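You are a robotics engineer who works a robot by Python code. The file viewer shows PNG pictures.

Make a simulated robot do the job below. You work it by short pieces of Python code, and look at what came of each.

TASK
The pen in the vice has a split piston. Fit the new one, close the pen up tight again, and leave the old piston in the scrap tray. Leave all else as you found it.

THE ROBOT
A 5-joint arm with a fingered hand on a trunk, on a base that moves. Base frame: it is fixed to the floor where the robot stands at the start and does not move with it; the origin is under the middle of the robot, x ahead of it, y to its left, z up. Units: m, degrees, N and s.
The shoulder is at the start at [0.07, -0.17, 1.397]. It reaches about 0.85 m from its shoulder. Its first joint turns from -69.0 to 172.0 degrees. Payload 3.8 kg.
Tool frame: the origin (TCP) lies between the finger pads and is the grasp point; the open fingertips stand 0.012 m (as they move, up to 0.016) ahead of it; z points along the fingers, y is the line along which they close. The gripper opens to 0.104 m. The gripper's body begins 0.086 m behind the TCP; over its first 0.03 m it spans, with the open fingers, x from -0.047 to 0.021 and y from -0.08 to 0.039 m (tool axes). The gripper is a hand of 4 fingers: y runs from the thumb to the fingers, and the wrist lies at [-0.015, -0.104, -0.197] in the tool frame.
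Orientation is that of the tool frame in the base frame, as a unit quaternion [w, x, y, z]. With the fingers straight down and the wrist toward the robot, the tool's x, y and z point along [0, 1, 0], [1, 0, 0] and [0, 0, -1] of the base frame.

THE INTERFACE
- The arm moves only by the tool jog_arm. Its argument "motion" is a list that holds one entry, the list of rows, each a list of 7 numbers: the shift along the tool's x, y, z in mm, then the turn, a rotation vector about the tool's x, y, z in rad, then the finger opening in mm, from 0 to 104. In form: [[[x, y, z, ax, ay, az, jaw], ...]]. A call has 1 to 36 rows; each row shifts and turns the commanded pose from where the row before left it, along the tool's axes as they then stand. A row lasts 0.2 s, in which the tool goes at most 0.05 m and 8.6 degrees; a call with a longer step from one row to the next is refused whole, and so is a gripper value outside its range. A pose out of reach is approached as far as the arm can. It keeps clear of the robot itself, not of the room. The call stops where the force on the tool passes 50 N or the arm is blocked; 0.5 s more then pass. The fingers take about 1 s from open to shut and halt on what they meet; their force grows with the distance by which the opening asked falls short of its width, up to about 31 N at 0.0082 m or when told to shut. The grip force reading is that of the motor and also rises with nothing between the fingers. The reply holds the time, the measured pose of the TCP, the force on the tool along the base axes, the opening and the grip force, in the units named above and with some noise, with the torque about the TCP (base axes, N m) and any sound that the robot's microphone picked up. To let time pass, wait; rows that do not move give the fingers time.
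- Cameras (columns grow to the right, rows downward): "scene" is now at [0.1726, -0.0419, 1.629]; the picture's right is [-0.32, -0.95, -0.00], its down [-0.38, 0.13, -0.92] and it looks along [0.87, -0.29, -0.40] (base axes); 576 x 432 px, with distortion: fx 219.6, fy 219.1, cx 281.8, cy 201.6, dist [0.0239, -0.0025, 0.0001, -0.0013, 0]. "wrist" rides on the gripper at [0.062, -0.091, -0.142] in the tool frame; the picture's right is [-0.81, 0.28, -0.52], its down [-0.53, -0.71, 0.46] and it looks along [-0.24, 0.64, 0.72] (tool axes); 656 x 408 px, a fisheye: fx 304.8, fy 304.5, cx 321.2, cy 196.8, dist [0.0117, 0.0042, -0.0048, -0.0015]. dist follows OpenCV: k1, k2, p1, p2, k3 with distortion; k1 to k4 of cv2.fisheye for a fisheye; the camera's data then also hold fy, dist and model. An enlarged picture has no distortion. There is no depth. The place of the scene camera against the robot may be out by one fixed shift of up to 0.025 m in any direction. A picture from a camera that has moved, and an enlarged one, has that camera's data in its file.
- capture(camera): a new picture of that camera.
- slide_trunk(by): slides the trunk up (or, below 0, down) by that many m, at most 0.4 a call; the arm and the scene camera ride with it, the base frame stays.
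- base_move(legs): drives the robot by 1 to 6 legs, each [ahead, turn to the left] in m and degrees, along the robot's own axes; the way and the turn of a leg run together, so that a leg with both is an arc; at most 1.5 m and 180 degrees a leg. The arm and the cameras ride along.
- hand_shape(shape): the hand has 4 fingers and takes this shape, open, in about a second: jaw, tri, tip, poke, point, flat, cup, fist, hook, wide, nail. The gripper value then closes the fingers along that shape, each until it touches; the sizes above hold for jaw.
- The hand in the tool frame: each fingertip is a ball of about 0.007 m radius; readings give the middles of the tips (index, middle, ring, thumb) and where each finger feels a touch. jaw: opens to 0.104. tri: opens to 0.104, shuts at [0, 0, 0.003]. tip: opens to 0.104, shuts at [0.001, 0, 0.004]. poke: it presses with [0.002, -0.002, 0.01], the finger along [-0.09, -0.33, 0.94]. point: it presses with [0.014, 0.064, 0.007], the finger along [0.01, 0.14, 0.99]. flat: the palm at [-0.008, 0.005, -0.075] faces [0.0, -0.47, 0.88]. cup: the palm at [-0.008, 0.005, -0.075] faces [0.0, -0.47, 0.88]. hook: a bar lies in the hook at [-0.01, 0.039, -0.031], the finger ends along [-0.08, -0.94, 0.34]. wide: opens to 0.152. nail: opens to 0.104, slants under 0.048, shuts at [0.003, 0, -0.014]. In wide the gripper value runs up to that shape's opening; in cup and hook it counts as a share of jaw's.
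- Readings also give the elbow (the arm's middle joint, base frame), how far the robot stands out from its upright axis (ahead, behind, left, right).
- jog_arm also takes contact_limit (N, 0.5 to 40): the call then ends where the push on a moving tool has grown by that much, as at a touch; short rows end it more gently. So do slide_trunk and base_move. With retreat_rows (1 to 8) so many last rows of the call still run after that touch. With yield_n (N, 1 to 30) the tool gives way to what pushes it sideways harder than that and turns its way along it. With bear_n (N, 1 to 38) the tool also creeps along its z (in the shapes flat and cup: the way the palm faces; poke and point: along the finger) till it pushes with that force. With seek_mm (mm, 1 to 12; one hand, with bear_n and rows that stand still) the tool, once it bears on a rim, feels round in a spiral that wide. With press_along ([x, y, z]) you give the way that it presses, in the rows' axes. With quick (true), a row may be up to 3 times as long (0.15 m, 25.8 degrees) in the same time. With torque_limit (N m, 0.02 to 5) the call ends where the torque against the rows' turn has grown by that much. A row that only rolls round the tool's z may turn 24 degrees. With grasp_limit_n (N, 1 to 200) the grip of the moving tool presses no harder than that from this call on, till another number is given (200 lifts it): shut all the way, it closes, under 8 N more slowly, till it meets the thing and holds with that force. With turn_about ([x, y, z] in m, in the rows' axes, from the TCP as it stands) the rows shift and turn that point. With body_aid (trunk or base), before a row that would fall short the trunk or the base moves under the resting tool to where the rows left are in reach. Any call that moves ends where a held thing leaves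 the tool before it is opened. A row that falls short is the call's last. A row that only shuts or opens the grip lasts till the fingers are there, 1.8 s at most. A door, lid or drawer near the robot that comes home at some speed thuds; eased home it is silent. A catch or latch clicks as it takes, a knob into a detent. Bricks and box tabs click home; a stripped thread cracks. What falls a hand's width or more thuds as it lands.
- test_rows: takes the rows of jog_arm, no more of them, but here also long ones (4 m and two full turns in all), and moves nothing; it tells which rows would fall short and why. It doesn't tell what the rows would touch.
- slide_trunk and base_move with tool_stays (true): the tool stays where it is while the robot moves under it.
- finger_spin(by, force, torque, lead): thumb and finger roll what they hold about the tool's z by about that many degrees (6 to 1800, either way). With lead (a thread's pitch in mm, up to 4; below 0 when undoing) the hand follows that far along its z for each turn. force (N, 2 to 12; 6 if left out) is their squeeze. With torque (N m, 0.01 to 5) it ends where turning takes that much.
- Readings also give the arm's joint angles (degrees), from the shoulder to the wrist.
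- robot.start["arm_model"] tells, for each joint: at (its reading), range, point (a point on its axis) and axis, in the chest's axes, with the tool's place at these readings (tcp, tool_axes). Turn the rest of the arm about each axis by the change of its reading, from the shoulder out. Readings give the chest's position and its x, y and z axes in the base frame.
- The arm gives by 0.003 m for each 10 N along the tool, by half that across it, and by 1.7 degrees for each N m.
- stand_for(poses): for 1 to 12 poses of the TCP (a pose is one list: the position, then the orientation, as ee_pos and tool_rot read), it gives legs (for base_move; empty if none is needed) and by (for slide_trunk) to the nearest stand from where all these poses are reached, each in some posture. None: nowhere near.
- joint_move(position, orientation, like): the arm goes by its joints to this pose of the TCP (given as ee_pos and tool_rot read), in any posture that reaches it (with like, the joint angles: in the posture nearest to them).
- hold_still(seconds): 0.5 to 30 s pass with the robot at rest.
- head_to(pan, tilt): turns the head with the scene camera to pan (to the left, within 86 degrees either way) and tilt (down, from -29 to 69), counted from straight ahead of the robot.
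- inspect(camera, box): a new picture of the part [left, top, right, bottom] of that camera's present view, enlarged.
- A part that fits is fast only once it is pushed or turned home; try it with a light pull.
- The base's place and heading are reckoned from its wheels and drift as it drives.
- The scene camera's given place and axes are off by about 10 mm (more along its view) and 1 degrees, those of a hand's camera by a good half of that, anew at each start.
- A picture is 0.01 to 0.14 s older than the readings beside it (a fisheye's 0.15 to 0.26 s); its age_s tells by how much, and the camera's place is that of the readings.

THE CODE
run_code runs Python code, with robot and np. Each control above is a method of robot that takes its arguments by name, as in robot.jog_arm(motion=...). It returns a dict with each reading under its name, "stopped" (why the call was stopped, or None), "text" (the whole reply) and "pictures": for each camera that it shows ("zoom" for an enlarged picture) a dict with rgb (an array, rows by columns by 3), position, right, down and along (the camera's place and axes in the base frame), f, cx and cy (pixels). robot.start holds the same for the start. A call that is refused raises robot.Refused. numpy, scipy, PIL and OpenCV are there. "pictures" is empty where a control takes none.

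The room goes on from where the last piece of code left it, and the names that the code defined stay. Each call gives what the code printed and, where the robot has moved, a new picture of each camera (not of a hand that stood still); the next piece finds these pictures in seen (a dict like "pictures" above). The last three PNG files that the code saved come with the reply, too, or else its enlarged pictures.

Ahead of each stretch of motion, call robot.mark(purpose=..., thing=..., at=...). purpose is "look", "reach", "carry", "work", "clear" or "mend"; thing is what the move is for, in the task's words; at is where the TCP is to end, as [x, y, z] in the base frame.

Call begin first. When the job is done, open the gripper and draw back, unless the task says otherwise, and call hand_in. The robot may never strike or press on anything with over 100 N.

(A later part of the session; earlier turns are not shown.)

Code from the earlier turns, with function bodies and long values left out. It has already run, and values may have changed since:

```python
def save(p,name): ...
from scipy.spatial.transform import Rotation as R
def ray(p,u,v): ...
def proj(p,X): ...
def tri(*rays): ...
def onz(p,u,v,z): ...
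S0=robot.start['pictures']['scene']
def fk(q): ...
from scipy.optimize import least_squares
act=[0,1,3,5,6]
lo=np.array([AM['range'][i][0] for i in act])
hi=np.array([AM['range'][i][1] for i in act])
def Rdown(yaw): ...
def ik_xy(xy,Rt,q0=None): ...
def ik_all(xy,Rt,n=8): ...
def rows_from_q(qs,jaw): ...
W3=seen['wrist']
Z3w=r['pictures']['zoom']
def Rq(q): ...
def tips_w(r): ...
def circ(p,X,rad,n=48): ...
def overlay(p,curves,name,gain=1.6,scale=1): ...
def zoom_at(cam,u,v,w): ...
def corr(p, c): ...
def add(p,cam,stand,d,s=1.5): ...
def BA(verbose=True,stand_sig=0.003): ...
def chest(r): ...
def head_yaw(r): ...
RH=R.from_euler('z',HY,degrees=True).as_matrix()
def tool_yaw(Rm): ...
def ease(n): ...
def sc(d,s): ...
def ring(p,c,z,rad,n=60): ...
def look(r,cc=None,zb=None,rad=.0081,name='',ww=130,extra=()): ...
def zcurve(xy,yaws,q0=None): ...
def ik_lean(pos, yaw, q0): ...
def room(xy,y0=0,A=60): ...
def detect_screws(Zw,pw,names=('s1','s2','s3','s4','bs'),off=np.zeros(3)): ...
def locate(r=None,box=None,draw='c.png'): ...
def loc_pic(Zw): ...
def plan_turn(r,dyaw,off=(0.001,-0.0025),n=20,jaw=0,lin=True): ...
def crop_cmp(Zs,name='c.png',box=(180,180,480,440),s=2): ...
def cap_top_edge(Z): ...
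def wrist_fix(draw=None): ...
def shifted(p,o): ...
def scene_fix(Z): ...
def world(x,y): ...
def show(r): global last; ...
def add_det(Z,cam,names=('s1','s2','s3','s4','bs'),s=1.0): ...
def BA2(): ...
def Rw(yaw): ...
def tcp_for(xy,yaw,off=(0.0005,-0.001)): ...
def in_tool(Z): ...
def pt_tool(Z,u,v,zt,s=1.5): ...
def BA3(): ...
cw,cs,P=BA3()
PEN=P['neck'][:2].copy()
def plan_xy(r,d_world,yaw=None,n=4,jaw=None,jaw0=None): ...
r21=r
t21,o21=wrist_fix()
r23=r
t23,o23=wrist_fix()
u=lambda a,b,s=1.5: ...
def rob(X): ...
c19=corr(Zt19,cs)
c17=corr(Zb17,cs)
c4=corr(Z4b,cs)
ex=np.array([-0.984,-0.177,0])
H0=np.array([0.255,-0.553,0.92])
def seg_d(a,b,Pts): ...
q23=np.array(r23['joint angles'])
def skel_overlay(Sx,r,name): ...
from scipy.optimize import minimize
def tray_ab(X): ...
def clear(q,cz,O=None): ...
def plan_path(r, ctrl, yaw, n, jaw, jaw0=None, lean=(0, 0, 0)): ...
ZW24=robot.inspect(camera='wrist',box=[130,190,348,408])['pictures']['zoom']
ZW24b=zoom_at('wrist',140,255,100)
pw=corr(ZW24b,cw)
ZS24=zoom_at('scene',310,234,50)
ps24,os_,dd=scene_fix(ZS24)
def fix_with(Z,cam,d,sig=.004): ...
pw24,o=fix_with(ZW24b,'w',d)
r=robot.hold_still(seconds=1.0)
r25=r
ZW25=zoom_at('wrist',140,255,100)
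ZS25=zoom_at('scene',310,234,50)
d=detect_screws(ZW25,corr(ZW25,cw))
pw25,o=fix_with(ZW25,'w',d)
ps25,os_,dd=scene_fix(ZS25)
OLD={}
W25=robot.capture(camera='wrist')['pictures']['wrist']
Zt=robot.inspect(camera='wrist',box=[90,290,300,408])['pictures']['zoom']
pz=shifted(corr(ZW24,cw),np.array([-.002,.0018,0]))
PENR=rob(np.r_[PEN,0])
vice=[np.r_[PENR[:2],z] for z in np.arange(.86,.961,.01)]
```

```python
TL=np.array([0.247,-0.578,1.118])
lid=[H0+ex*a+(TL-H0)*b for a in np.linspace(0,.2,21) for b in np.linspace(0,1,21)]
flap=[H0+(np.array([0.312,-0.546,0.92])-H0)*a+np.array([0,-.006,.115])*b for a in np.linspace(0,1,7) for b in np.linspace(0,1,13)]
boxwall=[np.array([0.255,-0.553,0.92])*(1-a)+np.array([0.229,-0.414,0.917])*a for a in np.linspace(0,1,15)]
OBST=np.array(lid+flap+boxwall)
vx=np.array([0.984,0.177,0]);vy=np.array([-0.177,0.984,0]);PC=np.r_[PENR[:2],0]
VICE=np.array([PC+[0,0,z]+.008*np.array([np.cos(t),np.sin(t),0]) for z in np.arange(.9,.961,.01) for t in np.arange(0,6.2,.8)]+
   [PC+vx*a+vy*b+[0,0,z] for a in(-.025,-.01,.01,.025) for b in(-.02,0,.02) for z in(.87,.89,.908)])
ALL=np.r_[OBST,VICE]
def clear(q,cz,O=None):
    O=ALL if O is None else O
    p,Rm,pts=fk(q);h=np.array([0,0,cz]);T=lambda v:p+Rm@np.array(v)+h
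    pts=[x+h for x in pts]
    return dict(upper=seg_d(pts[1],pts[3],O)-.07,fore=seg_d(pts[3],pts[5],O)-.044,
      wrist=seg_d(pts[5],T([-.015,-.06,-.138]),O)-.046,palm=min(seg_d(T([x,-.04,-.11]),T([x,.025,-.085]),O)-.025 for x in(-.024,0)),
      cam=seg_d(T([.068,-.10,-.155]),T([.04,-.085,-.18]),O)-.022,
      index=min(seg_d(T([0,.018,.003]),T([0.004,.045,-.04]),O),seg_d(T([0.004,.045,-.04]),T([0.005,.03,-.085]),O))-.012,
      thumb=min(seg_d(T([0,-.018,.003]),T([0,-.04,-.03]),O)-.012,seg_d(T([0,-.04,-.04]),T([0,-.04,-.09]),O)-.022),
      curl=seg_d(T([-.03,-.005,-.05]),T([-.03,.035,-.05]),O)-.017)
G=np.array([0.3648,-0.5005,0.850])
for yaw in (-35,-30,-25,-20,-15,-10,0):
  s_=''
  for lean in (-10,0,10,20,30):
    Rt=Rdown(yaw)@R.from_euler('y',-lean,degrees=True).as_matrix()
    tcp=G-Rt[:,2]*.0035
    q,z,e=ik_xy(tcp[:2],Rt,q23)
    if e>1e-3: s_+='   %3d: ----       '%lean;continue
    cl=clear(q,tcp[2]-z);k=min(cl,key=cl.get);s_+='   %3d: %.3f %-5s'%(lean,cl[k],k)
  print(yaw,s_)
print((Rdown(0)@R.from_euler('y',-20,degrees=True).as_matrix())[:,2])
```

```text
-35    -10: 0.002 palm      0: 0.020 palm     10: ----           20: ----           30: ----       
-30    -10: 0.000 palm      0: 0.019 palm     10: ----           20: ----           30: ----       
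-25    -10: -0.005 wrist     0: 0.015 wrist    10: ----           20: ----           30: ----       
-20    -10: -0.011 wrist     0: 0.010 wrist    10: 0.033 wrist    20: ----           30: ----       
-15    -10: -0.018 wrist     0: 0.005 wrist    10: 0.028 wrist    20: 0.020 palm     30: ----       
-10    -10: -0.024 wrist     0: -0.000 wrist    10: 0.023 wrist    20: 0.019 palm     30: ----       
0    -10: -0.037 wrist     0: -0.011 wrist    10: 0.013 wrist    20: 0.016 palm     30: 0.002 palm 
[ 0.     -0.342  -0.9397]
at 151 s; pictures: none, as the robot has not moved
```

```python
def model_off(r,t):  # model xy of the TCP minus its true place in the robot frame, and true z minus model z
    p=fk(r['joint angles'])[0];tr=rob(t);return p[:2]-tr[:2],tr[2]-p[2]
t25=np.array(r25['ee_pos'])+[-0.0015,0.0005,0];mo,cz=model_off(r25,t25);print(mo,cz,model_off(r21,t21),model_off(r23,t23))
YAW,LEAN=-17,12
Rt=Rdown(YAW)@R.from_euler('y',-LEAN,degrees=True).as_matrix()
leanv=R.from_matrix(Rt@Rdown(YAW).T).as_rotvec()
G=np.array([0.3648,-0.503,0.8495]);tcpG=G-Rt@np.array([0.0003,-0.0007,.0035])
rows,qs=plan_path(r25,[[0.405,-0.51],tcpG[:2]+np.array([0.0005,-0.0005])],YAW,9,24,jaw0=10,lean=leanv)
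for q in qs:
    cl=clear(q,cz);k=min(cl,key=cl.get);print(fk(q)[0]+[0,0,cz],k,round(cl[k],3))
print(qs[-1]);zrel=fk(qs[-1])[0][2]
for z in np.arange(1.0,0.85,-.025).tolist()+[tcpG[2]]:
    cl=clear(qs[-1],z-zrel);k=min(cl,key=cl.get);print(round(z,3),k,round(cl[k],3))
print(np.degrees(np.linalg.norm(np.array(rows)[:,3:6],axis=1)).max(),robot.test_rows(motion=[rows])['text'])
```

```text
[ 0.0003 -0.0008] 1.441228225664679 (array([ 0.0002, -0.001 ]), np.float64(1.3834973290650678)) (array([0.0011, 0.0006]), np.float64(1.4400687985002447))
[ 0.3974 -0.5932  1.0668] thumb 0.075
[ 0.3979 -0.5875  1.0602] thumb 0.069
[ 0.3986 -0.5734  1.0454] thumb 0.053
[ 0.3982 -0.5552  1.03  ] thumb 0.037
[ 0.3957 -0.5371  1.0184] thumb 0.031
[ 0.3905 -0.5222  1.0115] thumb 0.035
[ 0.3831 -0.5119  1.0081] thumb 0.041
[ 0.3752 -0.5062  1.0066] thumb 0.046
[ 0.3687 -0.5038  1.0059] curl 0.045
[ 0.3661 -0.5033  1.0057] curl 0.043
[-60.2661 101.8117   0.     107.1353   0.     -37.1264 109.4961]
1.0 curl 0.041
0.975 curl 0.037
0.95 curl 0.036
0.925 curl 0.036
0.9 wrist 0.034
0.875 wrist 0.032
0.85 wrist 0.031
0.853 wrist 0.031
5.77750591850129 every row is in reach
fingertips at the last pose, as now bent (base frame): [[1.29, -0.147, 1.005], [1.293, -0.147, 1.065], [1.292, -0.162, 1.076], [1.301, -0.154, 1.008]]
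at 151 s; pictures: scene, wrist
```

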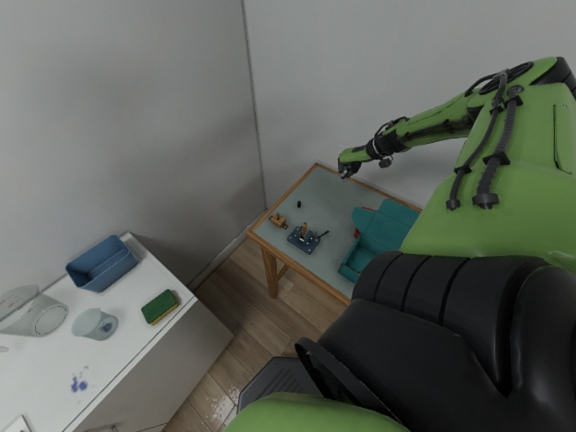

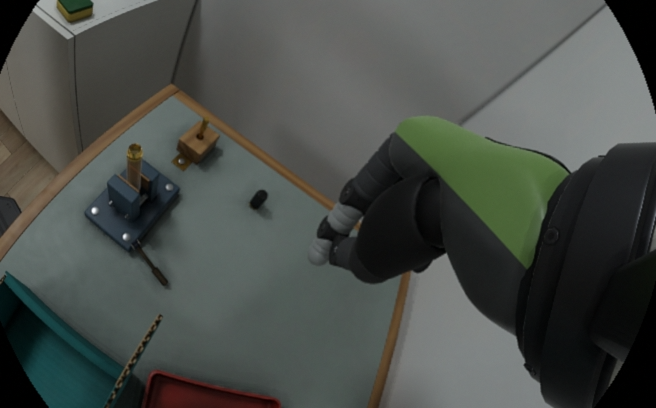

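```python
robot.mark(purpose='mend',thing='fallen old piston',at=[*world(*tcpG[:2]),0.853])
r=robot.jog_arm(motion=[rows]); print(r['ee_pos'],r['stopped'],r['fingertips'])
r=robot.slide_trunk(by=0.895-r['ee_pos'][2],contact_limit=3); show(r); r26=r
Zside=robot.inspect(camera='scene',box=[280,110,420,250])['pictures']['zoom'];overlay(Zside,[],'c.png',scale=1.5)
ZW26,Z26=look(r,ww=200)
```

```text
[1.2951, -0.1512, 1.0064] None [[0.0001, 0.0176, 0.0037], [-0.0077, -0.0032, -0.0478], [-0.0246, -0.0073, -0.0549], [0.0001, -0.0198, 0.003]]
clock: 161.1
ee_pos: [1.2952, -0.1521, 0.8965]
tool_rot: [0.081, 0.656, 0.747, -0.07]
force: [0.2, 0.1, 0.2]
wrist_torque: [0.04, -0.01, 0.02]
finger_gap: 0.0253
grasp_force: 0.1
fingertips: [[0.0001, 0.0176, 0.0037], [-0.0077, -0.0032, -0.0478], [-0.0246, -0.0073, -0.0549], [0.0001, -0.0198, 0.003]]
joint angles: [-59.8, 101.1, 0.0, 107.1, 0.0, -37.2, 108.3]
trunk travel left (down, up): [-0.784, 0.156]
chest position: [0.7548, 0.1596, 1.3326]
at 161 s; pictures: scene, wrist, c.png, a.png, b.png
```

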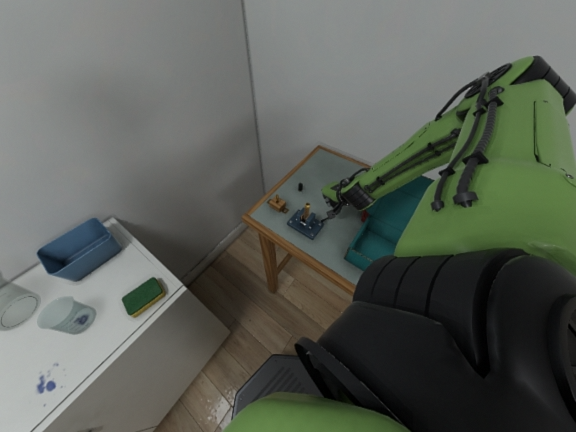

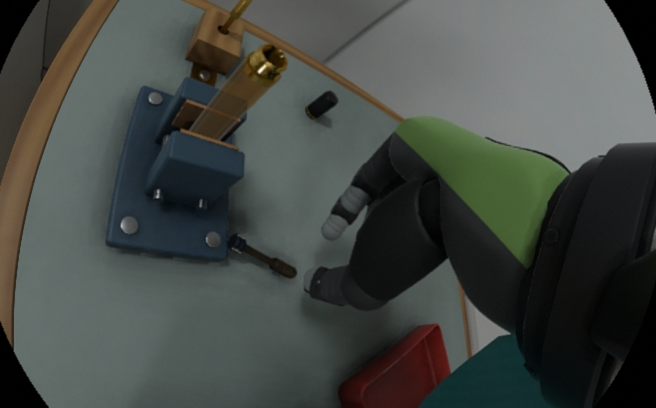

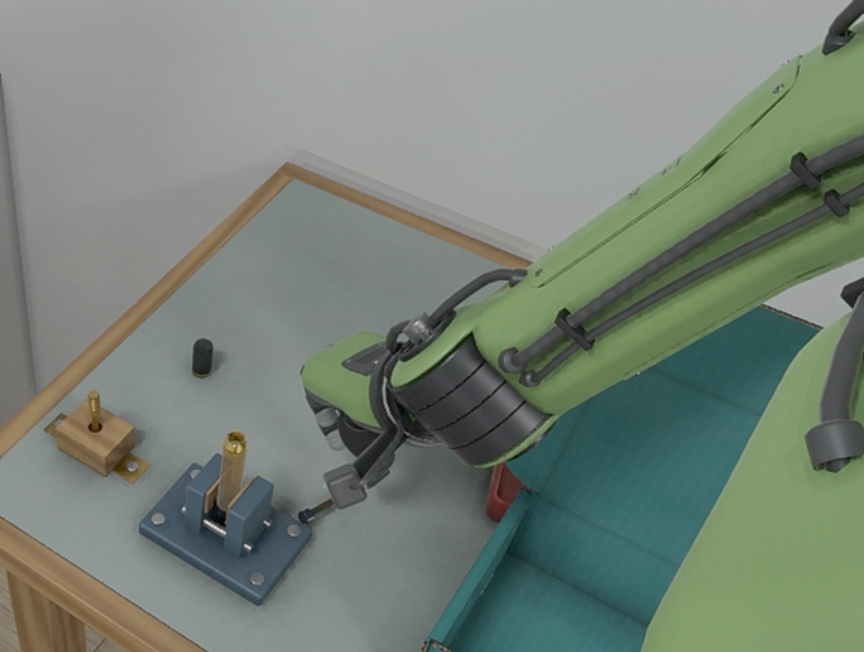

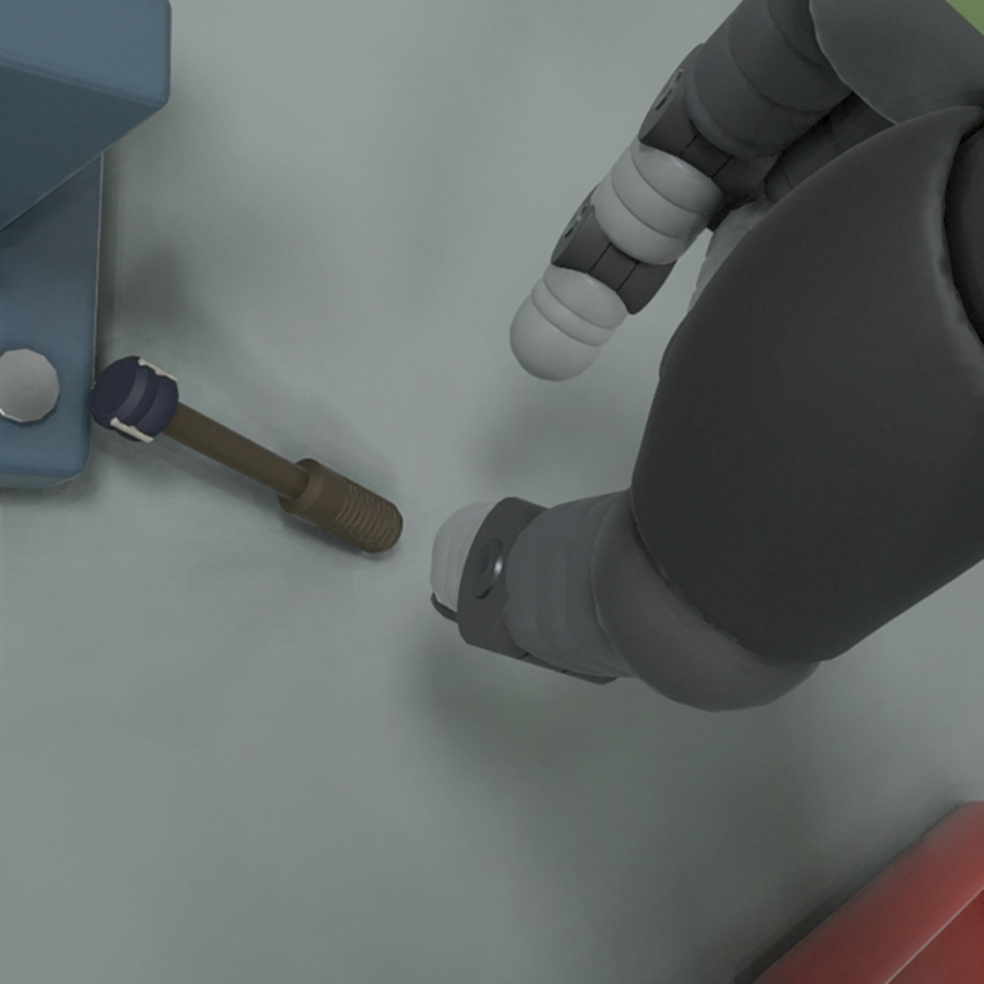

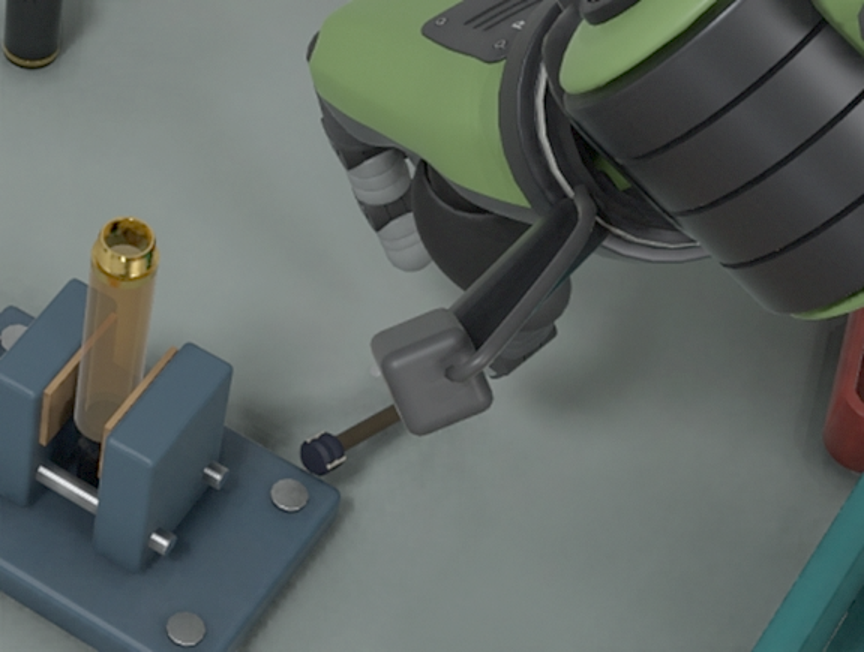

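```python
t26,o26=wrist_fix();pw=shifted(corr(ZW26,cw),o26);print(t26,o26)
for n,a,b in (('head',(136,398),(540,370)),('knob start',(302,486),(686,535))):
    X,e=tri(ray(pw,*u(*a)),ray(pw25,*u(*b)));print(n,X,rob(X),e)
Rt=Rq(r26['tool_rot']);pin=t26+Rt@np.array([0.0002,-0.001,0.0033]);print('pinch now',rob(pin))
overlay(ZW26,[proj(pw,v) for v in OLD.values()]+[circ(pw,np.r_[(t26+Rt@np.array(r26['fingertips'][i]))[:2],0.849],.007) for i in(0,3)],'a.png',scale=1.5)
Ztr=robot.inspect(camera='wrist',box=[330,300,460,408])['pictures']['zoom'];overlay(Ztr,[],'b.png')
```

```text
[ 1.2936 -0.1505  0.8963] [-0.0001  0.0022  0.0008]
head [ 1.2787 -0.1133  0.8598] [ 0.3668 -0.4632  0.8598] [0.00016920359414745616, 0.00016920359414736126]
knob start [ 1.2914 -0.1454  0.851 ] [ 0.3652 -0.4977  0.851 ] [3.6529500967713204e-05, 3.652950096773895e-05]
pinch now [ 0.364  -0.5034  0.893 ]
at 161 s; pictures: a.png, b.png
```

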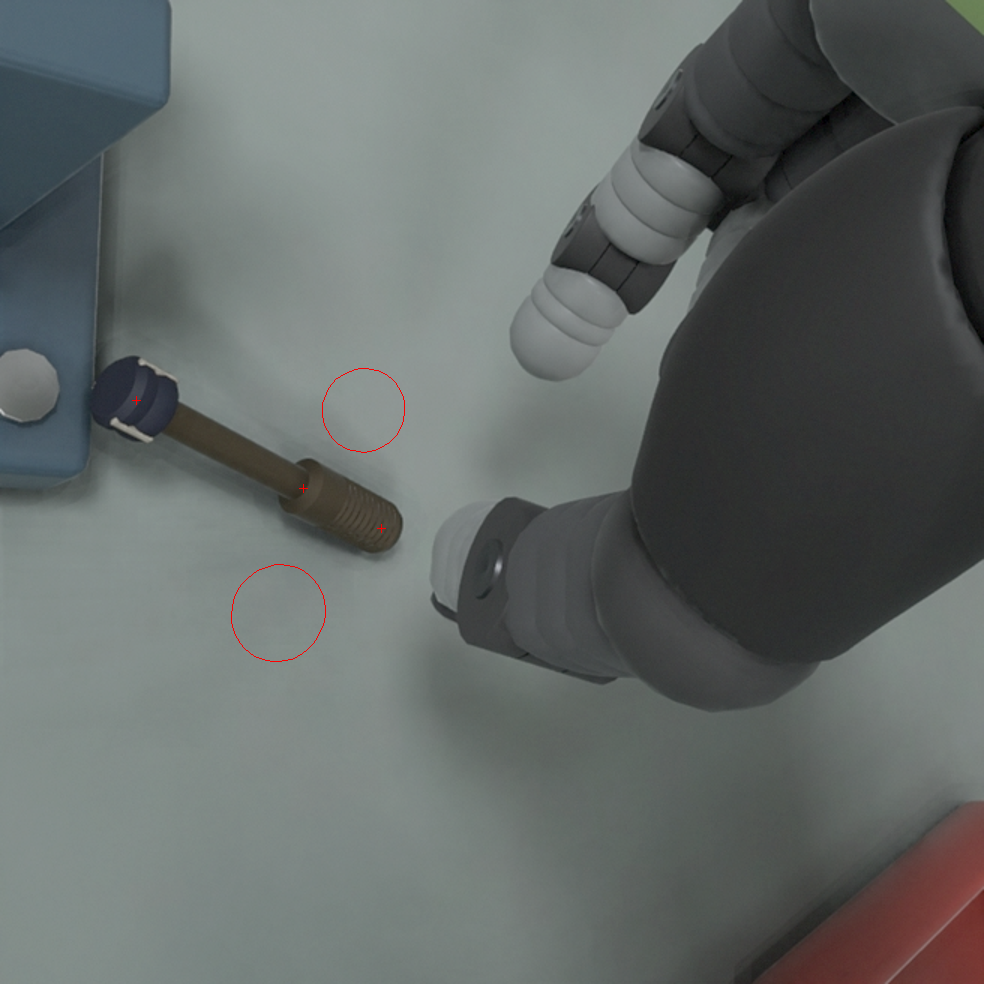

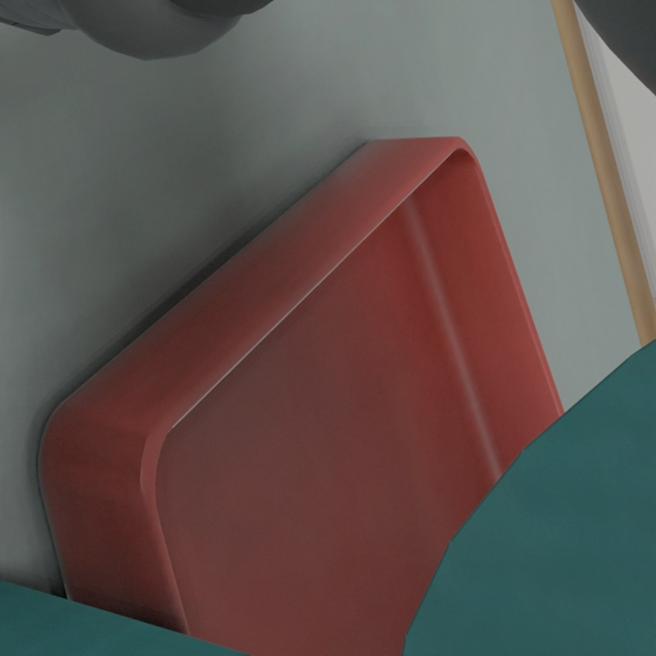

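```python
r=robot.slide_trunk(by=-0.0445,contact_limit=2); show(r); r27=r
t27,o27=wrist_fix();print(t27,rob(t27+Rq(r27['tool_rot'])@np.array([0.0002,-0.001,0.0033])))
ZW27=zoom_at('wrist',305,250,150);overlay(ZW27,[],'a.png',scale=1.5)
```

```text
clock: 164.8
ee_pos: [1.2954, -0.1503, 0.8527]
tool_rot: [0.084, 0.657, 0.747, -0.068]
force: [-0.6, 0.2, 4.4]
wrist_torque: [-0.03, 0.04, -0.03]
finger_gap: 0.021
grasp_force: 0.0
fingertips: [[0.0001, 0.0176, 0.0037], [-0.0077, -0.0032, -0.0478], [-0.0246, -0.0073, -0.0549], [0.0001, -0.0198, 0.003]]
touch: [[0.0031, 0.0201, 0.0126], -, -, [0.0034, -0.0231, 0.012]]
joint angles: [-59.6, 101.0, 0.0, 107.3, 0.0, -37.4, 108.1]
trunk travel left (down, up): [-0.74, 0.2]
chest position: [0.7545, 0.1604, 1.2873]
stopped: the force on the tool changed by as much as was asked; the commanded pose is now the measured one
[ 1.2941 -0.1498  0.8522] [ 0.3648 -0.503   0.8489]
at 165 s; pictures: scene, wrist, a.png
```

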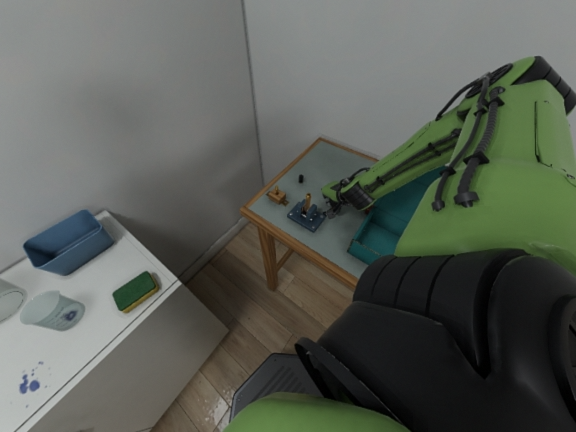

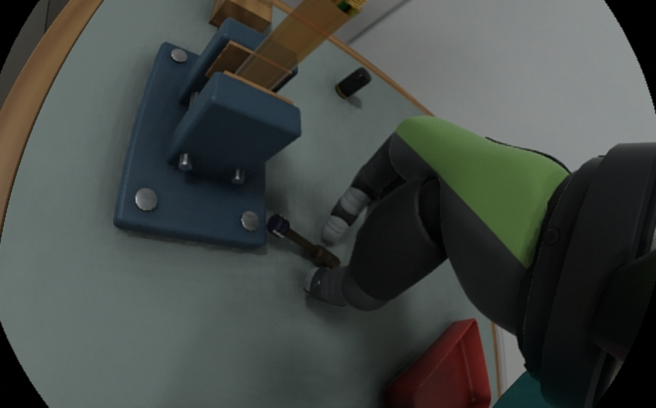

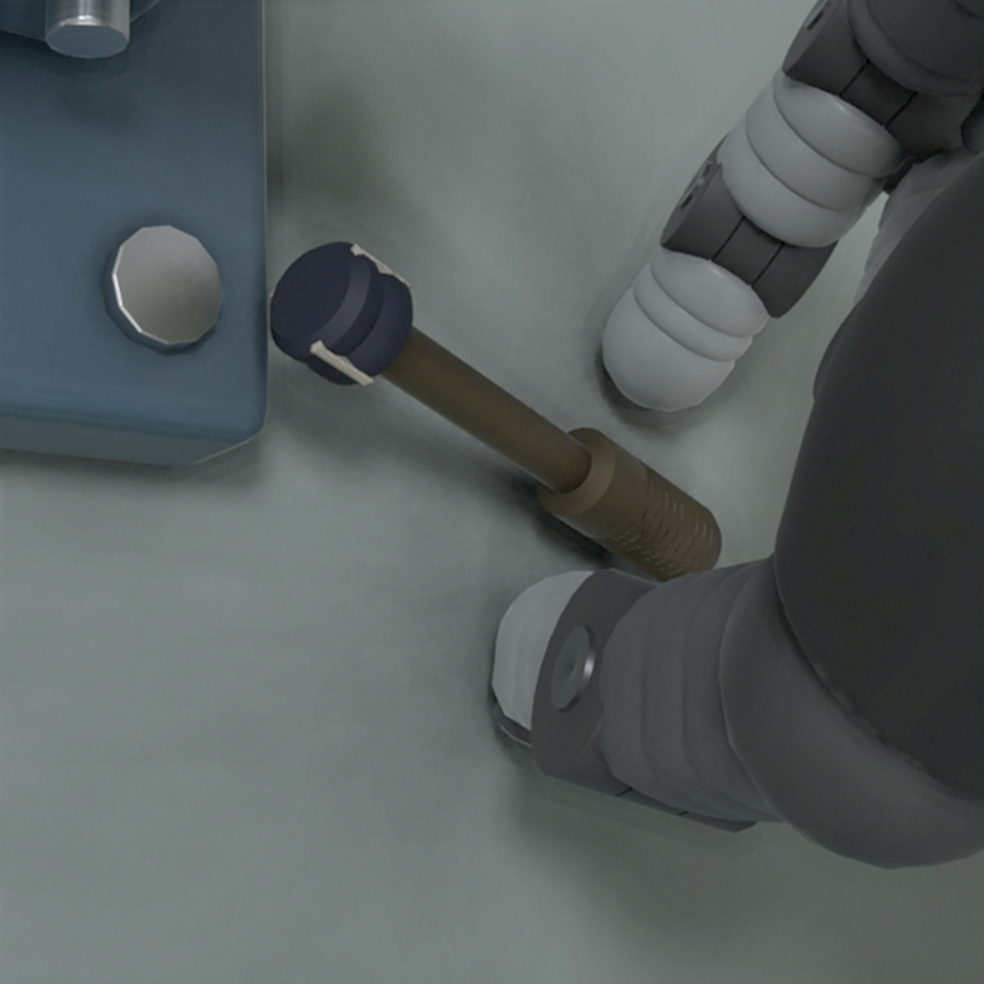

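```python
r=robot.jog_arm(motion=[[[0,0,0,0,0,0,0],[0,0,0,0,0,0,0],[0,0,0,0,0,0,0]]],grasp_limit_n=5); show(r); r28=r
ZW28=zoom_at('wrist',305,250,150);overlay(ZW28,[],'b.png',scale=1)
if r['finger_gap']>0.001:
    r=robot.slide_trunk(by=0.03,contact_limit=8); show(r); r29=r
    ZW29=zoom_at('wrist',305,250,150);overlay(ZW29,[],'a.png',scale=1.5)
```

```text
clock: 166.1
ee_pos: [1.2969, -0.151, 0.8533]
tool_rot: [0.084, 0.657, 0.746, -0.067]
force: [1.0, 1.1, 2.9]
mean force: [0.63, 0.11, 5.99]
wrist_torque: [0.02, -0.01, 0.03]
finger_gap: 0.0072
grasp_force: 5.1
fingertips: [[0.0013, 0.0092, 0.0044], [-0.0082, -0.0035, -0.0495], [-0.0252, -0.0067, -0.0573], [0.0002, -0.0103, 0.0019]]
touch: [[0.0014, 0.0077, 0.0082], -, -, [0.0017, -0.0044, 0.004]]
joint angles: [-59.4, 100.8, 0.0, 107.3, 0.0, -37.5, 107.8]
trunk travel left (down, up): [-0.74, 0.2]
chest position: [0.7552, 0.1602, 1.2871]
clock: 168.6
ee_pos: [1.2954, -0.1514, 0.8832]
tool_rot: [0.08, 0.656, 0.747, -0.07]
force: [-0.2, -0.5, -0.3]
wrist_torque: [-0.01, 0.04, -0.01]
finger_gap: 0.0041
grasp_force: 2.8
fingertips: [[0.0009, 0.0093, 0.0034], [-0.009, -0.0029, -0.0544], [-0.0244, -0.0059, -0.0623], [0.0, -0.0099, 0.0032]]
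touch: [[0.0008, 0.0039, 0.0049], -, -, [0.002, -0.0049, 0.0044]]
joint angles: [-59.8, 101.0, 0.0, 107.1, 0.0, -37.2, 108.1]
trunk travel left (down, up): [-0.77, 0.17]
chest position: [0.7555, 0.1605, 1.3175]
at 169 s; pictures: scene, wrist, b.png, a.png
```

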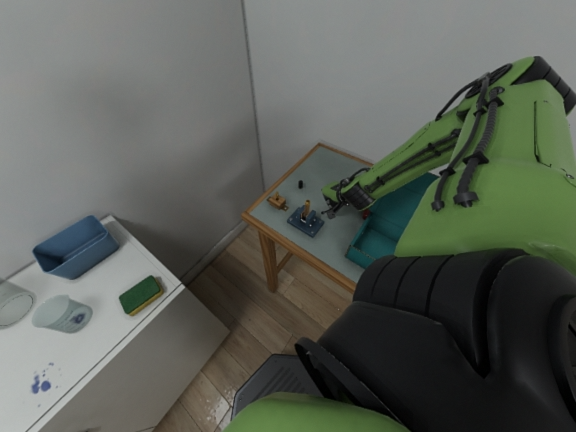

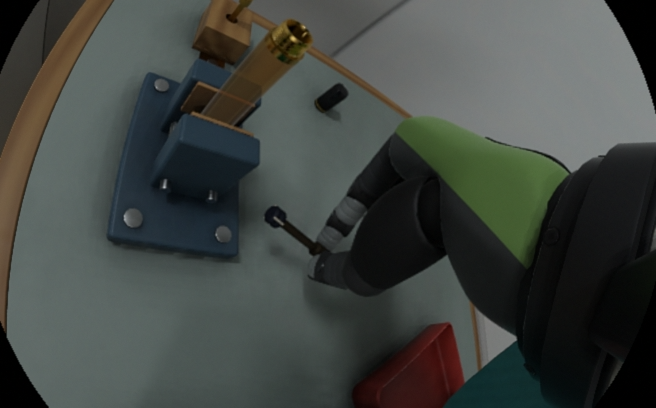

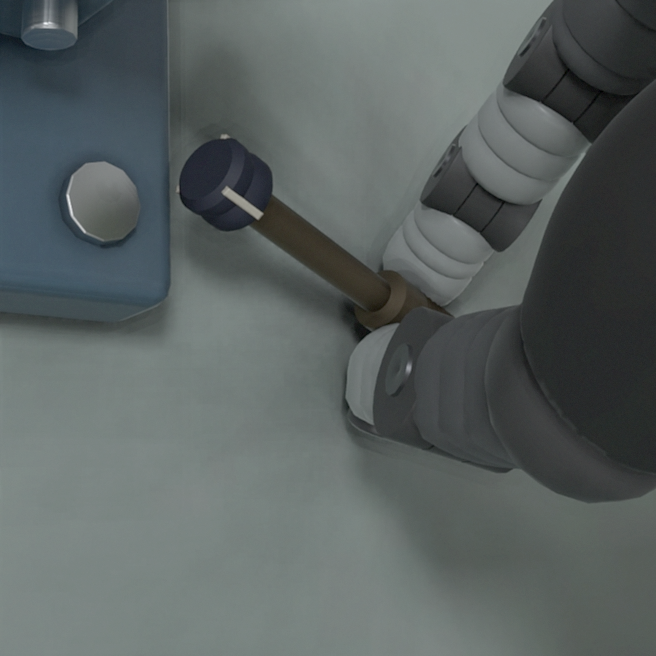

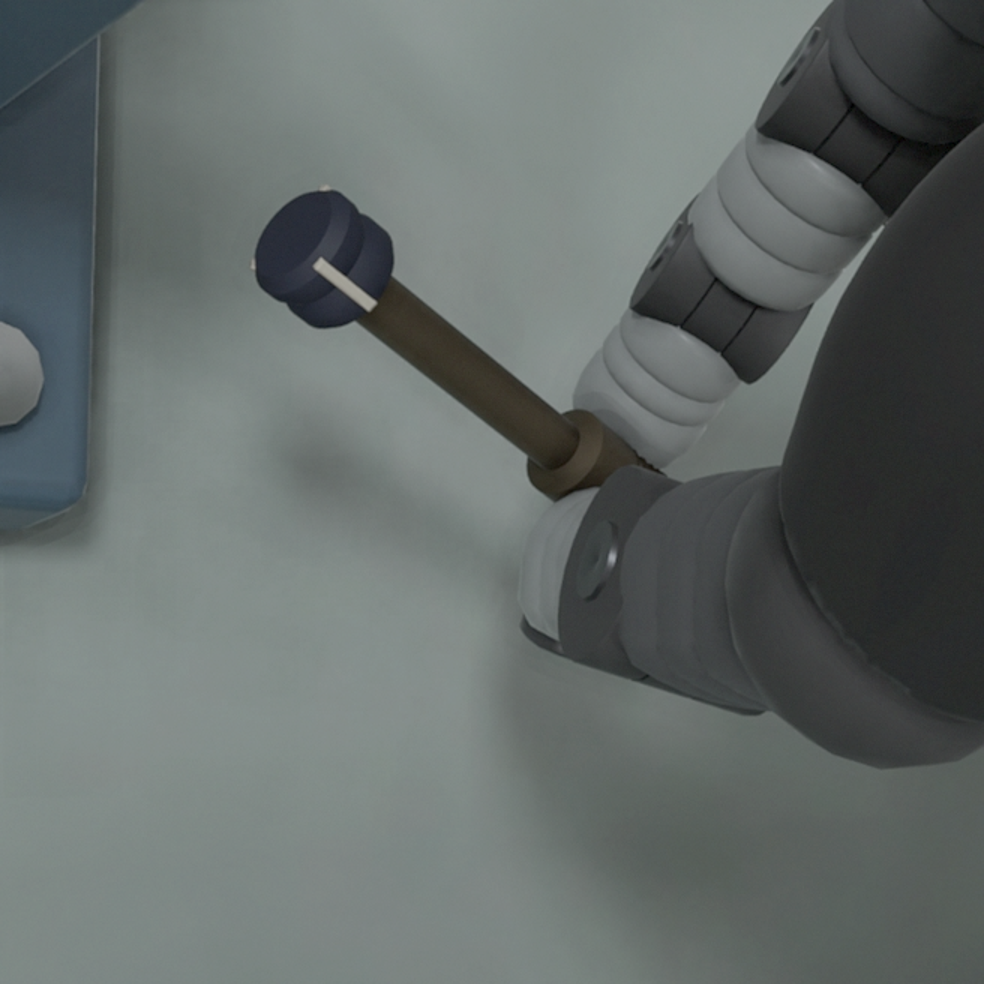

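```python
ptr=shifted(corr(Ztr,cw),o26)
for n,a,b in (('far-left',(465,145),(716,792)),('near-left',(150,450),(200,733))):
    X,e=tri(ray(ptr,*a),ray(pz,*u(*b)));print(n,rob(X),e)
pzt=shifted(corr(Zt,cw),np.array([-.0019,.0006,0]))
print('edges',[rob(onz(pzt,*u(*a),0.877))[:2] for a in((217,984),(847,984),(425,505),(908,560))])
TC=np.array([0.279,-0.569]);TA=np.array([0.443,-0.897]);TB=np.array([-0.897,-0.443])
HEAD=np.array([0.037,0.008,-0.012])
q29=np.array(r29['joint angles'])
for zt in (0.87,0.885,0.90):
    def parts(x):
        q=q29.copy();q[act]=x[:5]*57;p,Rm,_=fk(q);return q,p,Rm,zt-p[2]
    def cons(x):
        q,p,Rm,cz=parts(x);a,b=tray_ab(p+Rm@HEAD);a2,b2=tray_ab(p)
        return np.r_[np.array(list(clear(q,cz,OBST).values()))-x[5],a-.03,.112-a,b-.035,.13-b,a2-.04,.105-a2,b2-.045,.13-b2,(-Rm[2,2]-np.cos(np.radians(25)))]
    best=None
    for y_ in (0,20,40):
        q0=ik_xy(np.array([.27,-.67]),Rdown(y_),q23)[0]
        s=minimize(lambda x:-x[5],np.r_[q0[act]/57,0],constraints=[dict(type='ineq',fun=cons)],bounds=list(zip(lo/57+.05,hi/57-.05))+[(-1,1)],method='SLSQP')
        if s.success and (best is None or s.fun<best.fun): best=s
    q,p,Rm,cz=parts(best.x);print(zt,np.round(q[act]),p,'zaxis',Rm[:,2],'yaw',round(tool_yaw(Rm)),'cz',round(cz,3),np.round(tray_ab(p),3),np.round(tray_ab(p+Rm@HEAD),3),{k:round(float(v),3) for k,v in clear(q,cz,OBST).items()})
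```

```text
far-left [ 0.3415 -0.7013  0.8689] [0.0006271485726214315, 0.0006271485726214453]
near-left [ 0.28   -0.5747  0.8692] [0.0004948068127322428, 0.0004948068127319893]
edges [array([ 0.2047, -0.6079]), array([ 0.2634, -0.741 ]), array([ 0.2791, -0.5709]), array([ 0.3428, -0.699 ])]
0.87 [-63.  91.  50.  44.  67.] [ 0.2425 -0.7041 -0.4123] zaxis [-0.1257 -0.1998 -0.9717] yaw 21 cz 1.282 [0.105 0.093] [0.068 0.08 ] {'upper': 0.1, 'fore': 0.006, 'wrist': 0.08, 'palm': 0.098, 'cam': 0.037, 'index': 0.105, 'thumb': 0.11, 'curl': 0.143}
0.885 [-63.  92.  49.  45.  69.] [ 0.2525 -0.6992 -0.4052] zaxis [-0.1304 -0.1693 -0.9769] yaw 21 cz 1.29 [0.105 0.081] [0.068 0.069] {'upper': 0.109, 'fore': 0.018, 'wrist': 0.081, 'palm': 0.096, 'cam': 0.036, 'index': 0.104, 'thumb': 0.108, 'curl': 0.14}
0.9 [-63.  92.  48.  47.  68.] [ 0.2508 -0.7    -0.4026] zaxis [-0.1223 -0.1755 -0.9768] yaw 23 cz 1.303 [0.105 0.083] [0.067 0.072] {'upper': 0.119, 'fore': 0.029, 'wrist': 0.082, 'palm': 0.094, 'cam': 0.038, 'index': 0.101, 'thumb': 0.107, 'curl': 0.138}
at 169 s; pictures: none, as the robot has not moved
```

```python
E=[(corr(Z3w,cs),(402,96)),(corr(Z3w,cs),(458,119)),(c4,(335,104)),(c4,(445,153)),(c17,u(650,156,2)),(c17,u(865,243,2)),(corr(W3,cw),(473,315)),(corr(W3,cw),(480,404)),(corr(Zside,cs),u(762,305)),(corr(Zside,cs),u(820,326)),(corr(S0,cs),(266,209)),(corr(S0,cs),(288,216))]
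def f(x):
    a=np.array([0.2,x[0],x[1]]);dirv=np.array([np.cos(x[2]),np.sin(x[2]),0]);out=[]
    for p,uv in E:
        o,d=ray(p,*uv);o=rob(o);d=RH.T@d;n=np.cross(d,dirv);n/=np.linalg.norm(n);out.append((a-o)@n)
    return np.array(out)
s=least_squares(f,[-0.585,1.118,0.18]);print(s.x,np.degrees(s.x[2]),s.fun*1000)
ex=-np.array([np.cos(s.x[2]),np.sin(s.x[2]),0]);TL=np.array([0.2,s.x[0],s.x[1]])-ex*0.05
lid=[H0+ex*a+(TL-H0)*b for a in np.linspace(0,.2,41) for b in np.linspace(0,1,21)]
OBST=np.array(lid+flap+boxwall);ALL=np.r_[OBST,VICE]
qT=q29.copy();qT[act]=[-63,92,49,45,69];pT,RT,_=fk(qT)
yT=tool_yaw(RT);leanT=R.from_matrix(RT@Rdown(yT).T).as_rotvec();print(pT,yT,leanT)
for z in (0.88,0.89,0.90,0.92): print(z,{k:round(float(v),3) for k,v in clear(qT,z-pT[2],OBST).items()})
rows,qs=plan_path(r29,[[0.43,-0.52],[0.43,-0.66],pT[:2]],yT,16,0,lean=leanT)
for q in qs:
    cl=clear(q,1.45);k=min(cl,key=cl.get);p,Rm,_=fk(q);print(p+[0,0,1.45],k,round(cl[k],3),round(np.linalg.norm(ALL-(p+Rm@HEAD+[0,0,1.45]),axis=1).min(),3))
print(np.abs(np.array(rows)[:,:3]).max(),np.degrees(np.linalg.norm(np.array(rows)[:,3:6],axis=1)).max())
```

```text
[-0.5681  1.1298  0.2474] 14.17565501850437 [-3.7668  0.6598  0.081   1.4181  0.4543  0.1407  0.7098  3.288   0.7733
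  0.8208 -3.5303 -1.052 ]
[ 0.2539 -0.7014 -0.4042] 21.06833028368124 [-0.1799  0.1287  0.0113]
0.88 {'upper': 0.088, 'fore': 0.012, 'wrist': 0.096, 'palm': 0.1, 'cam': 0.044, 'index': 0.107, 'thumb': 0.113, 'curl': 0.142}
0.89 {'upper': 0.096, 'fore': 0.02, 'wrist': 0.096, 'palm': 0.1, 'cam': 0.044, 'index': 0.107, 'thumb': 0.113, 'curl': 0.141}
0.9 {'upper': 0.105, 'fore': 0.028, 'wrist': 0.096, 'palm': 0.099, 'cam': 0.044, 'index': 0.106, 'thumb': 0.113, 'curl': 0.141}
0.92 {'upper': 0.123, 'fore': 0.044, 'wrist': 0.095, 'palm': 0.098, 'cam': 0.044, 'index': 0.105, 'thumb': 0.113, 'curl': 0.14}
[ 0.3651 -0.5052  1.0146] curl 0.046 0.078
[ 0.3672 -0.5057  1.015 ] curl 0.048 0.078
[ 0.3731 -0.5078  1.016 ] thumb 0.049 0.079
[ 0.3813 -0.5123  1.0175] thumb 0.048 0.082
[ 0.3903 -0.5204  1.0194] thumb 0.046 0.088
[ 0.3984 -0.5329  1.022 ] thumb 0.044 0.099
[ 0.4037 -0.5498  1.0255] thumb 0.043 0.111
[ 0.4046 -0.5703  1.0299] thumb 0.046 0.104
[ 0.3999 -0.5933  1.035 ] thumb 0.054 0.095
[ 0.3889 -0.617   1.0401] cam 0.061 0.086
[ 0.3717 -0.6396  1.0446] cam 0.053 0.08
[ 0.3494 -0.6595  1.0477] cam 0.058 0.08
[ 0.324  -0.6756  1.049 ] cam 0.067 0.087
[ 0.2982 -0.6876  1.0487] cam 0.074 0.096
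[ 0.2756 -0.6955  1.0475] cam 0.078 0.1
[ 0.2598 -0.7     1.0463] cam 0.079 0.103
[ 0.2539 -0.7014  1.0458] cam 0.079 0.104
28.130560962369472 3.643932840320089
at 169 s; pictures: none, as the robot has not moved
```

```python
robot.mark(purpose='carry',thing='old piston to the scrap tray',at=[*world(*pT[:2]),0.895])
r=robot.slide_trunk(by=1.45-r29['chest position'][2]); print(r['ee_pos'],r['stopped'],r['grasp_force'],r['finger_gap'],r.get('touch'))
if r['stopped'] is None and r['finger_gap']>0.001:
    rows,qs=plan_path(r,[[0.43,-0.52],[0.43,-0.66],pT[:2]],yT,16,0,lean=leanT)
    r=robot.jog_arm(motion=[rows],grasp_limit_n=3.5); show(r); r30=r
    ZW30=robot.inspect(camera='wrist',box=[130,130,408,408])['pictures']['zoom'];overlay(ZW30,[],'a.png',scale=1.5)
```

```text
[1.2943, -0.1521, 1.0135] None 2.9 0.0041 [[0.001, 0.0048, 0.0047], None, None, [0.0007, -0.0044, 0.0038]]
clock: 174.3
ee_pos: [1.2742, -0.3775, 1.046]
tool_rot: [0.024, 0.375, 0.92, -0.108]
force: [-0.8, 0.8, -0.2]
wrist_torque: [0.01, -0.05, -0.03]
finger_gap: 0.0041
grasp_force: 3.6
fingertips: [[0.0015, 0.0103, 0.0038], [-0.009, -0.0029, -0.0544], [-0.0244, -0.0059, -0.0623], [0.0, -0.0099, 0.0032]]
touch: [[0.0009, 0.0049, 0.0058], -, -, [0.0008, -0.0046, 0.0037]]
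joint angles: [-62.8, 91.9, 0.0, 49.2, 0.0, 44.6, 68.9]
trunk travel left (down, up): [-0.903, 0.037]
chest position: [0.7565, 0.1598, 1.4519]
at 174 s; pictures: scene, wrist, a.png
```

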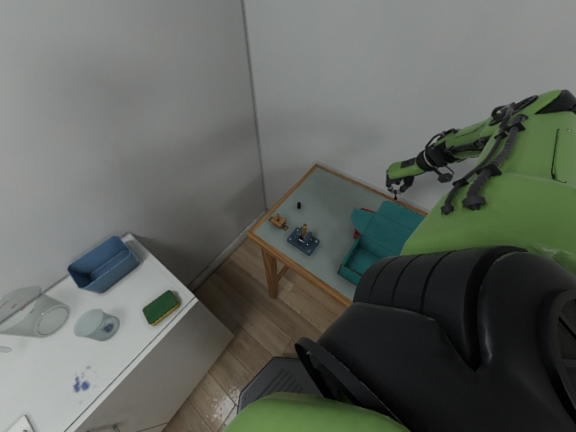

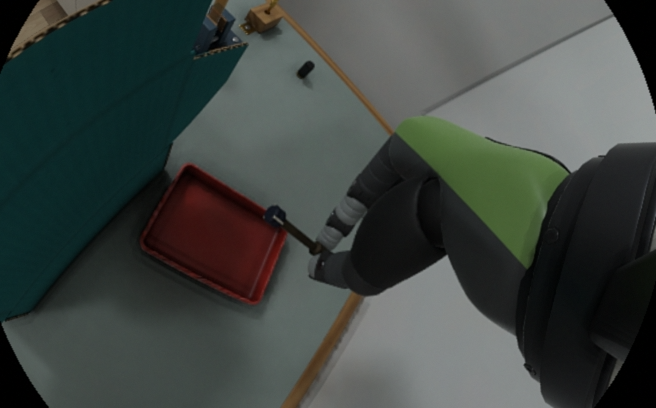

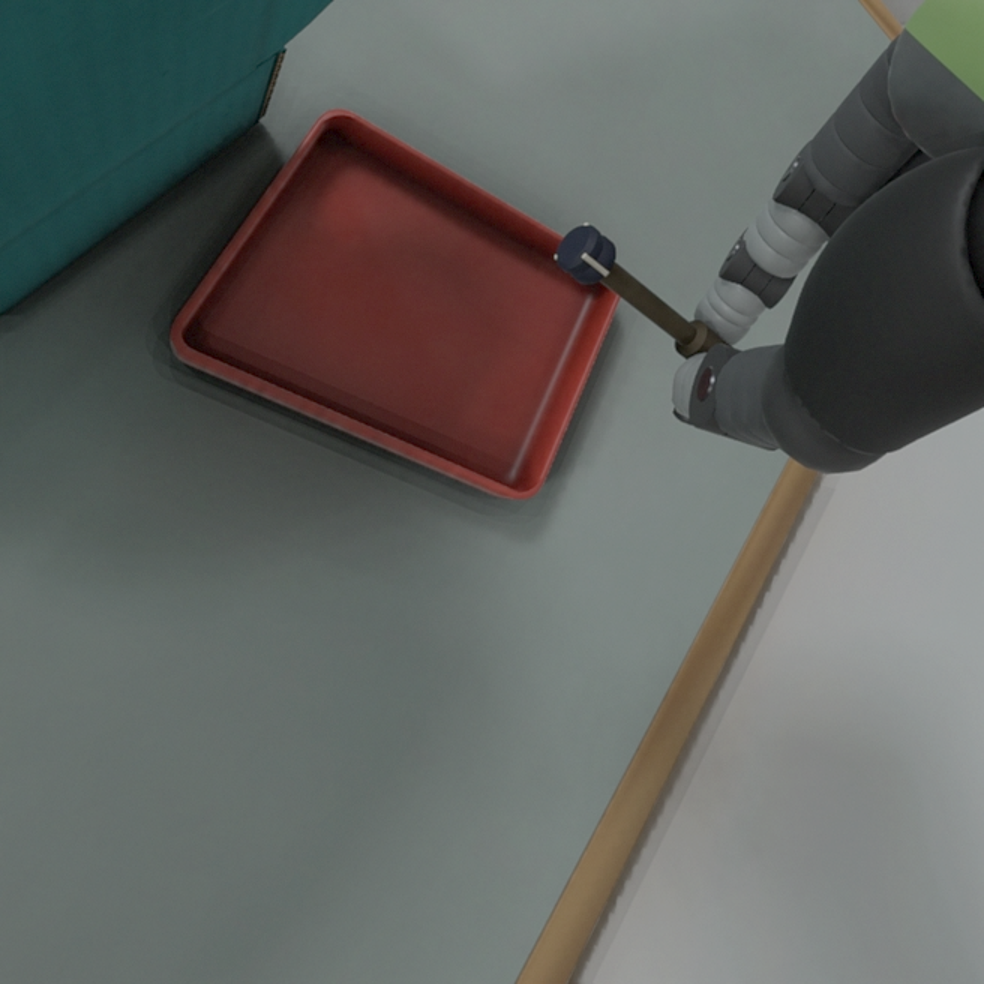

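```python
pw=corr(ZW30,cw)
cor={n:rob(onz(pw,*u(*a),0.869)) for n,a in dict(nl=(332,103),nr=(162,352),fr=(535,507),fl=(627,283)).items()}
print(cor,{n:np.round(tray_ab(v),3) for n,v in cor.items()})
t30=rob(r30['ee_pos']);print('tcp',t30,tray_ab(t30))
W30=robot.capture(camera='wrist')['pictures']['wrist'];p30=corr(W30,cw)
Zl=robot.inspect(camera='wrist',box=[0,0,260,200])['pictures']['zoom'];pl=corr(Zl,cw)
toW=lambda X:(RH@np.array(X).T).T+np.array([0.7548,0.1598,0])
overlay(W30,[proj(p30,toW(np.array([TL+ex*a for a in np.linspace(0,.2,20)]))),proj(p30,toW(np.array([H0+ex*a for a in np.linspace(0,.2,20)])))],'a.png',scale=2)
for uv in ((20,52),(60,25),(95,5)):
    o,d=ray(p30,*uv);o=rob(o);d=RH.T@d;print([o+d*(z-o[2])/d[2] for z in(1.11,1.12,1.13)])
```

```text
{'nl': array([ 0.2788, -0.5719,  0.869 ]), 'nr': array([ 0.1809, -0.6216,  0.869 ]), 'fr': array([ 0.2471, -0.7529,  0.869 ]), 'fl': array([ 0.3414, -0.7063,  0.869 ])} {'nl': array([0.003, 0.002]), 'nr': array([0.004, 0.111]), 'fr': array([0.151, 0.11 ]), 'fl': array([0.151, 0.005])}
tcp [ 0.2547 -0.7025  1.046 ] (np.float64(0.10904631991752334), np.float64(0.08092351976896212))
[array([ 0.1595, -0.5643,  1.11  ]), array([ 0.1598, -0.5741,  1.12  ]), array([ 0.1601, -0.584 ,  1.13  ])]
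[array([ 0.1761, -0.5602,  1.11  ]), array([ 0.1745, -0.5706,  1.12  ]), array([ 0.1729, -0.5809,  1.13  ])]
[array([ 0.1911, -0.5564,  1.11  ]), array([ 0.1878, -0.5672,  1.12  ]), array([ 0.1844, -0.5779,  1.13  ])]
at 174 s; pictures: a.png
```

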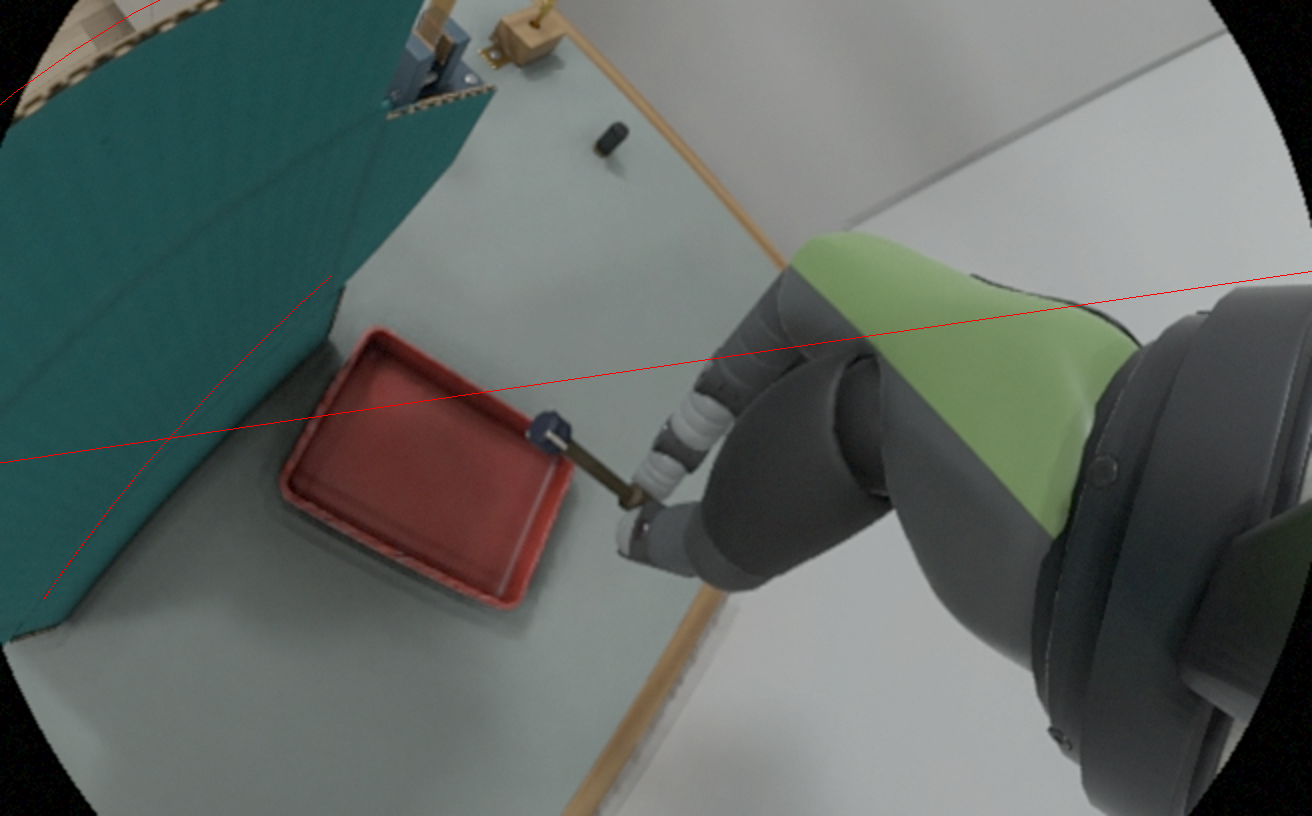

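```python
p0=fk(r30['joint angles'])[0]
rows,qs=plan_path(r30,[p0[:2]-0.019*TB],yT,3,0,lean=leanT)
pE=fk(qs[-1])[0];print(pE,qs[-1],{z:round(min(clear(qs[-1],z-pE[2],OBST).values()),3) for z in(.885,.895,.905)})
r=robot.jog_arm(motion=[rows]); print(r['ee_pos'],r['stopped'],r['grasp_force'])
r=robot.slide_trunk(by=0.94-r['ee_pos'][2]); print(r['ee_pos'],r['stopped'],r['grasp_force'])
r=robot.slide_trunk(by=0.893-r['ee_pos'][2],contact_limit=2.5); show(r); r31=r
print(tray_ab(rob(r['ee_pos'])))
Zside=robot.inspect(camera='scene',box=[330,110,490,270])['pictures']['zoom'];overlay(Zside,[],'c.png',scale=1.5)
```

```text
[ 0.2719 -0.6931 -0.4036] [-62.8804  93.7054   0.      51.1668   0.      42.839   70.7096] {0.885: np.float64(0.017), 0.895: np.float64(0.025), 0.905: np.float64(0.033)}
[1.286, -0.3627, 1.0479] None 3.0
[1.2867, -0.3607, 0.9404] None 3.2
clock: 180.8
ee_pos: [1.2859, -0.3616, 0.8922]
tool_rot: [0.018, 0.372, 0.922, -0.108]
force: [0.7, 0.9, 0.2]
wrist_torque: [0.02, 0.01, 0.0]
finger_gap: 0.0013
grasp_force: 2.9
fingertips: [[0.0012, 0.0099, 0.0053], [-0.009, -0.0029, -0.0544], [-0.0253, -0.0066, -0.0616], [0.0, -0.0099, 0.0032]]
touch: [[0.0006, 0.0048, 0.0055], -, -, [0.0008, -0.0037, 0.0047]]
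joint angles: [-63.0, 93.9, 0.0, 51.1, 0.0, 43.1, 70.8]
trunk travel left (down, up): [-0.748, 0.192]
chest position: [0.7553, 0.1612, 1.2956]
(np.float64(0.10791978480358537), np.float64(0.06120638810035812))
at 181 s; pictures: scene, wrist, c.png
```

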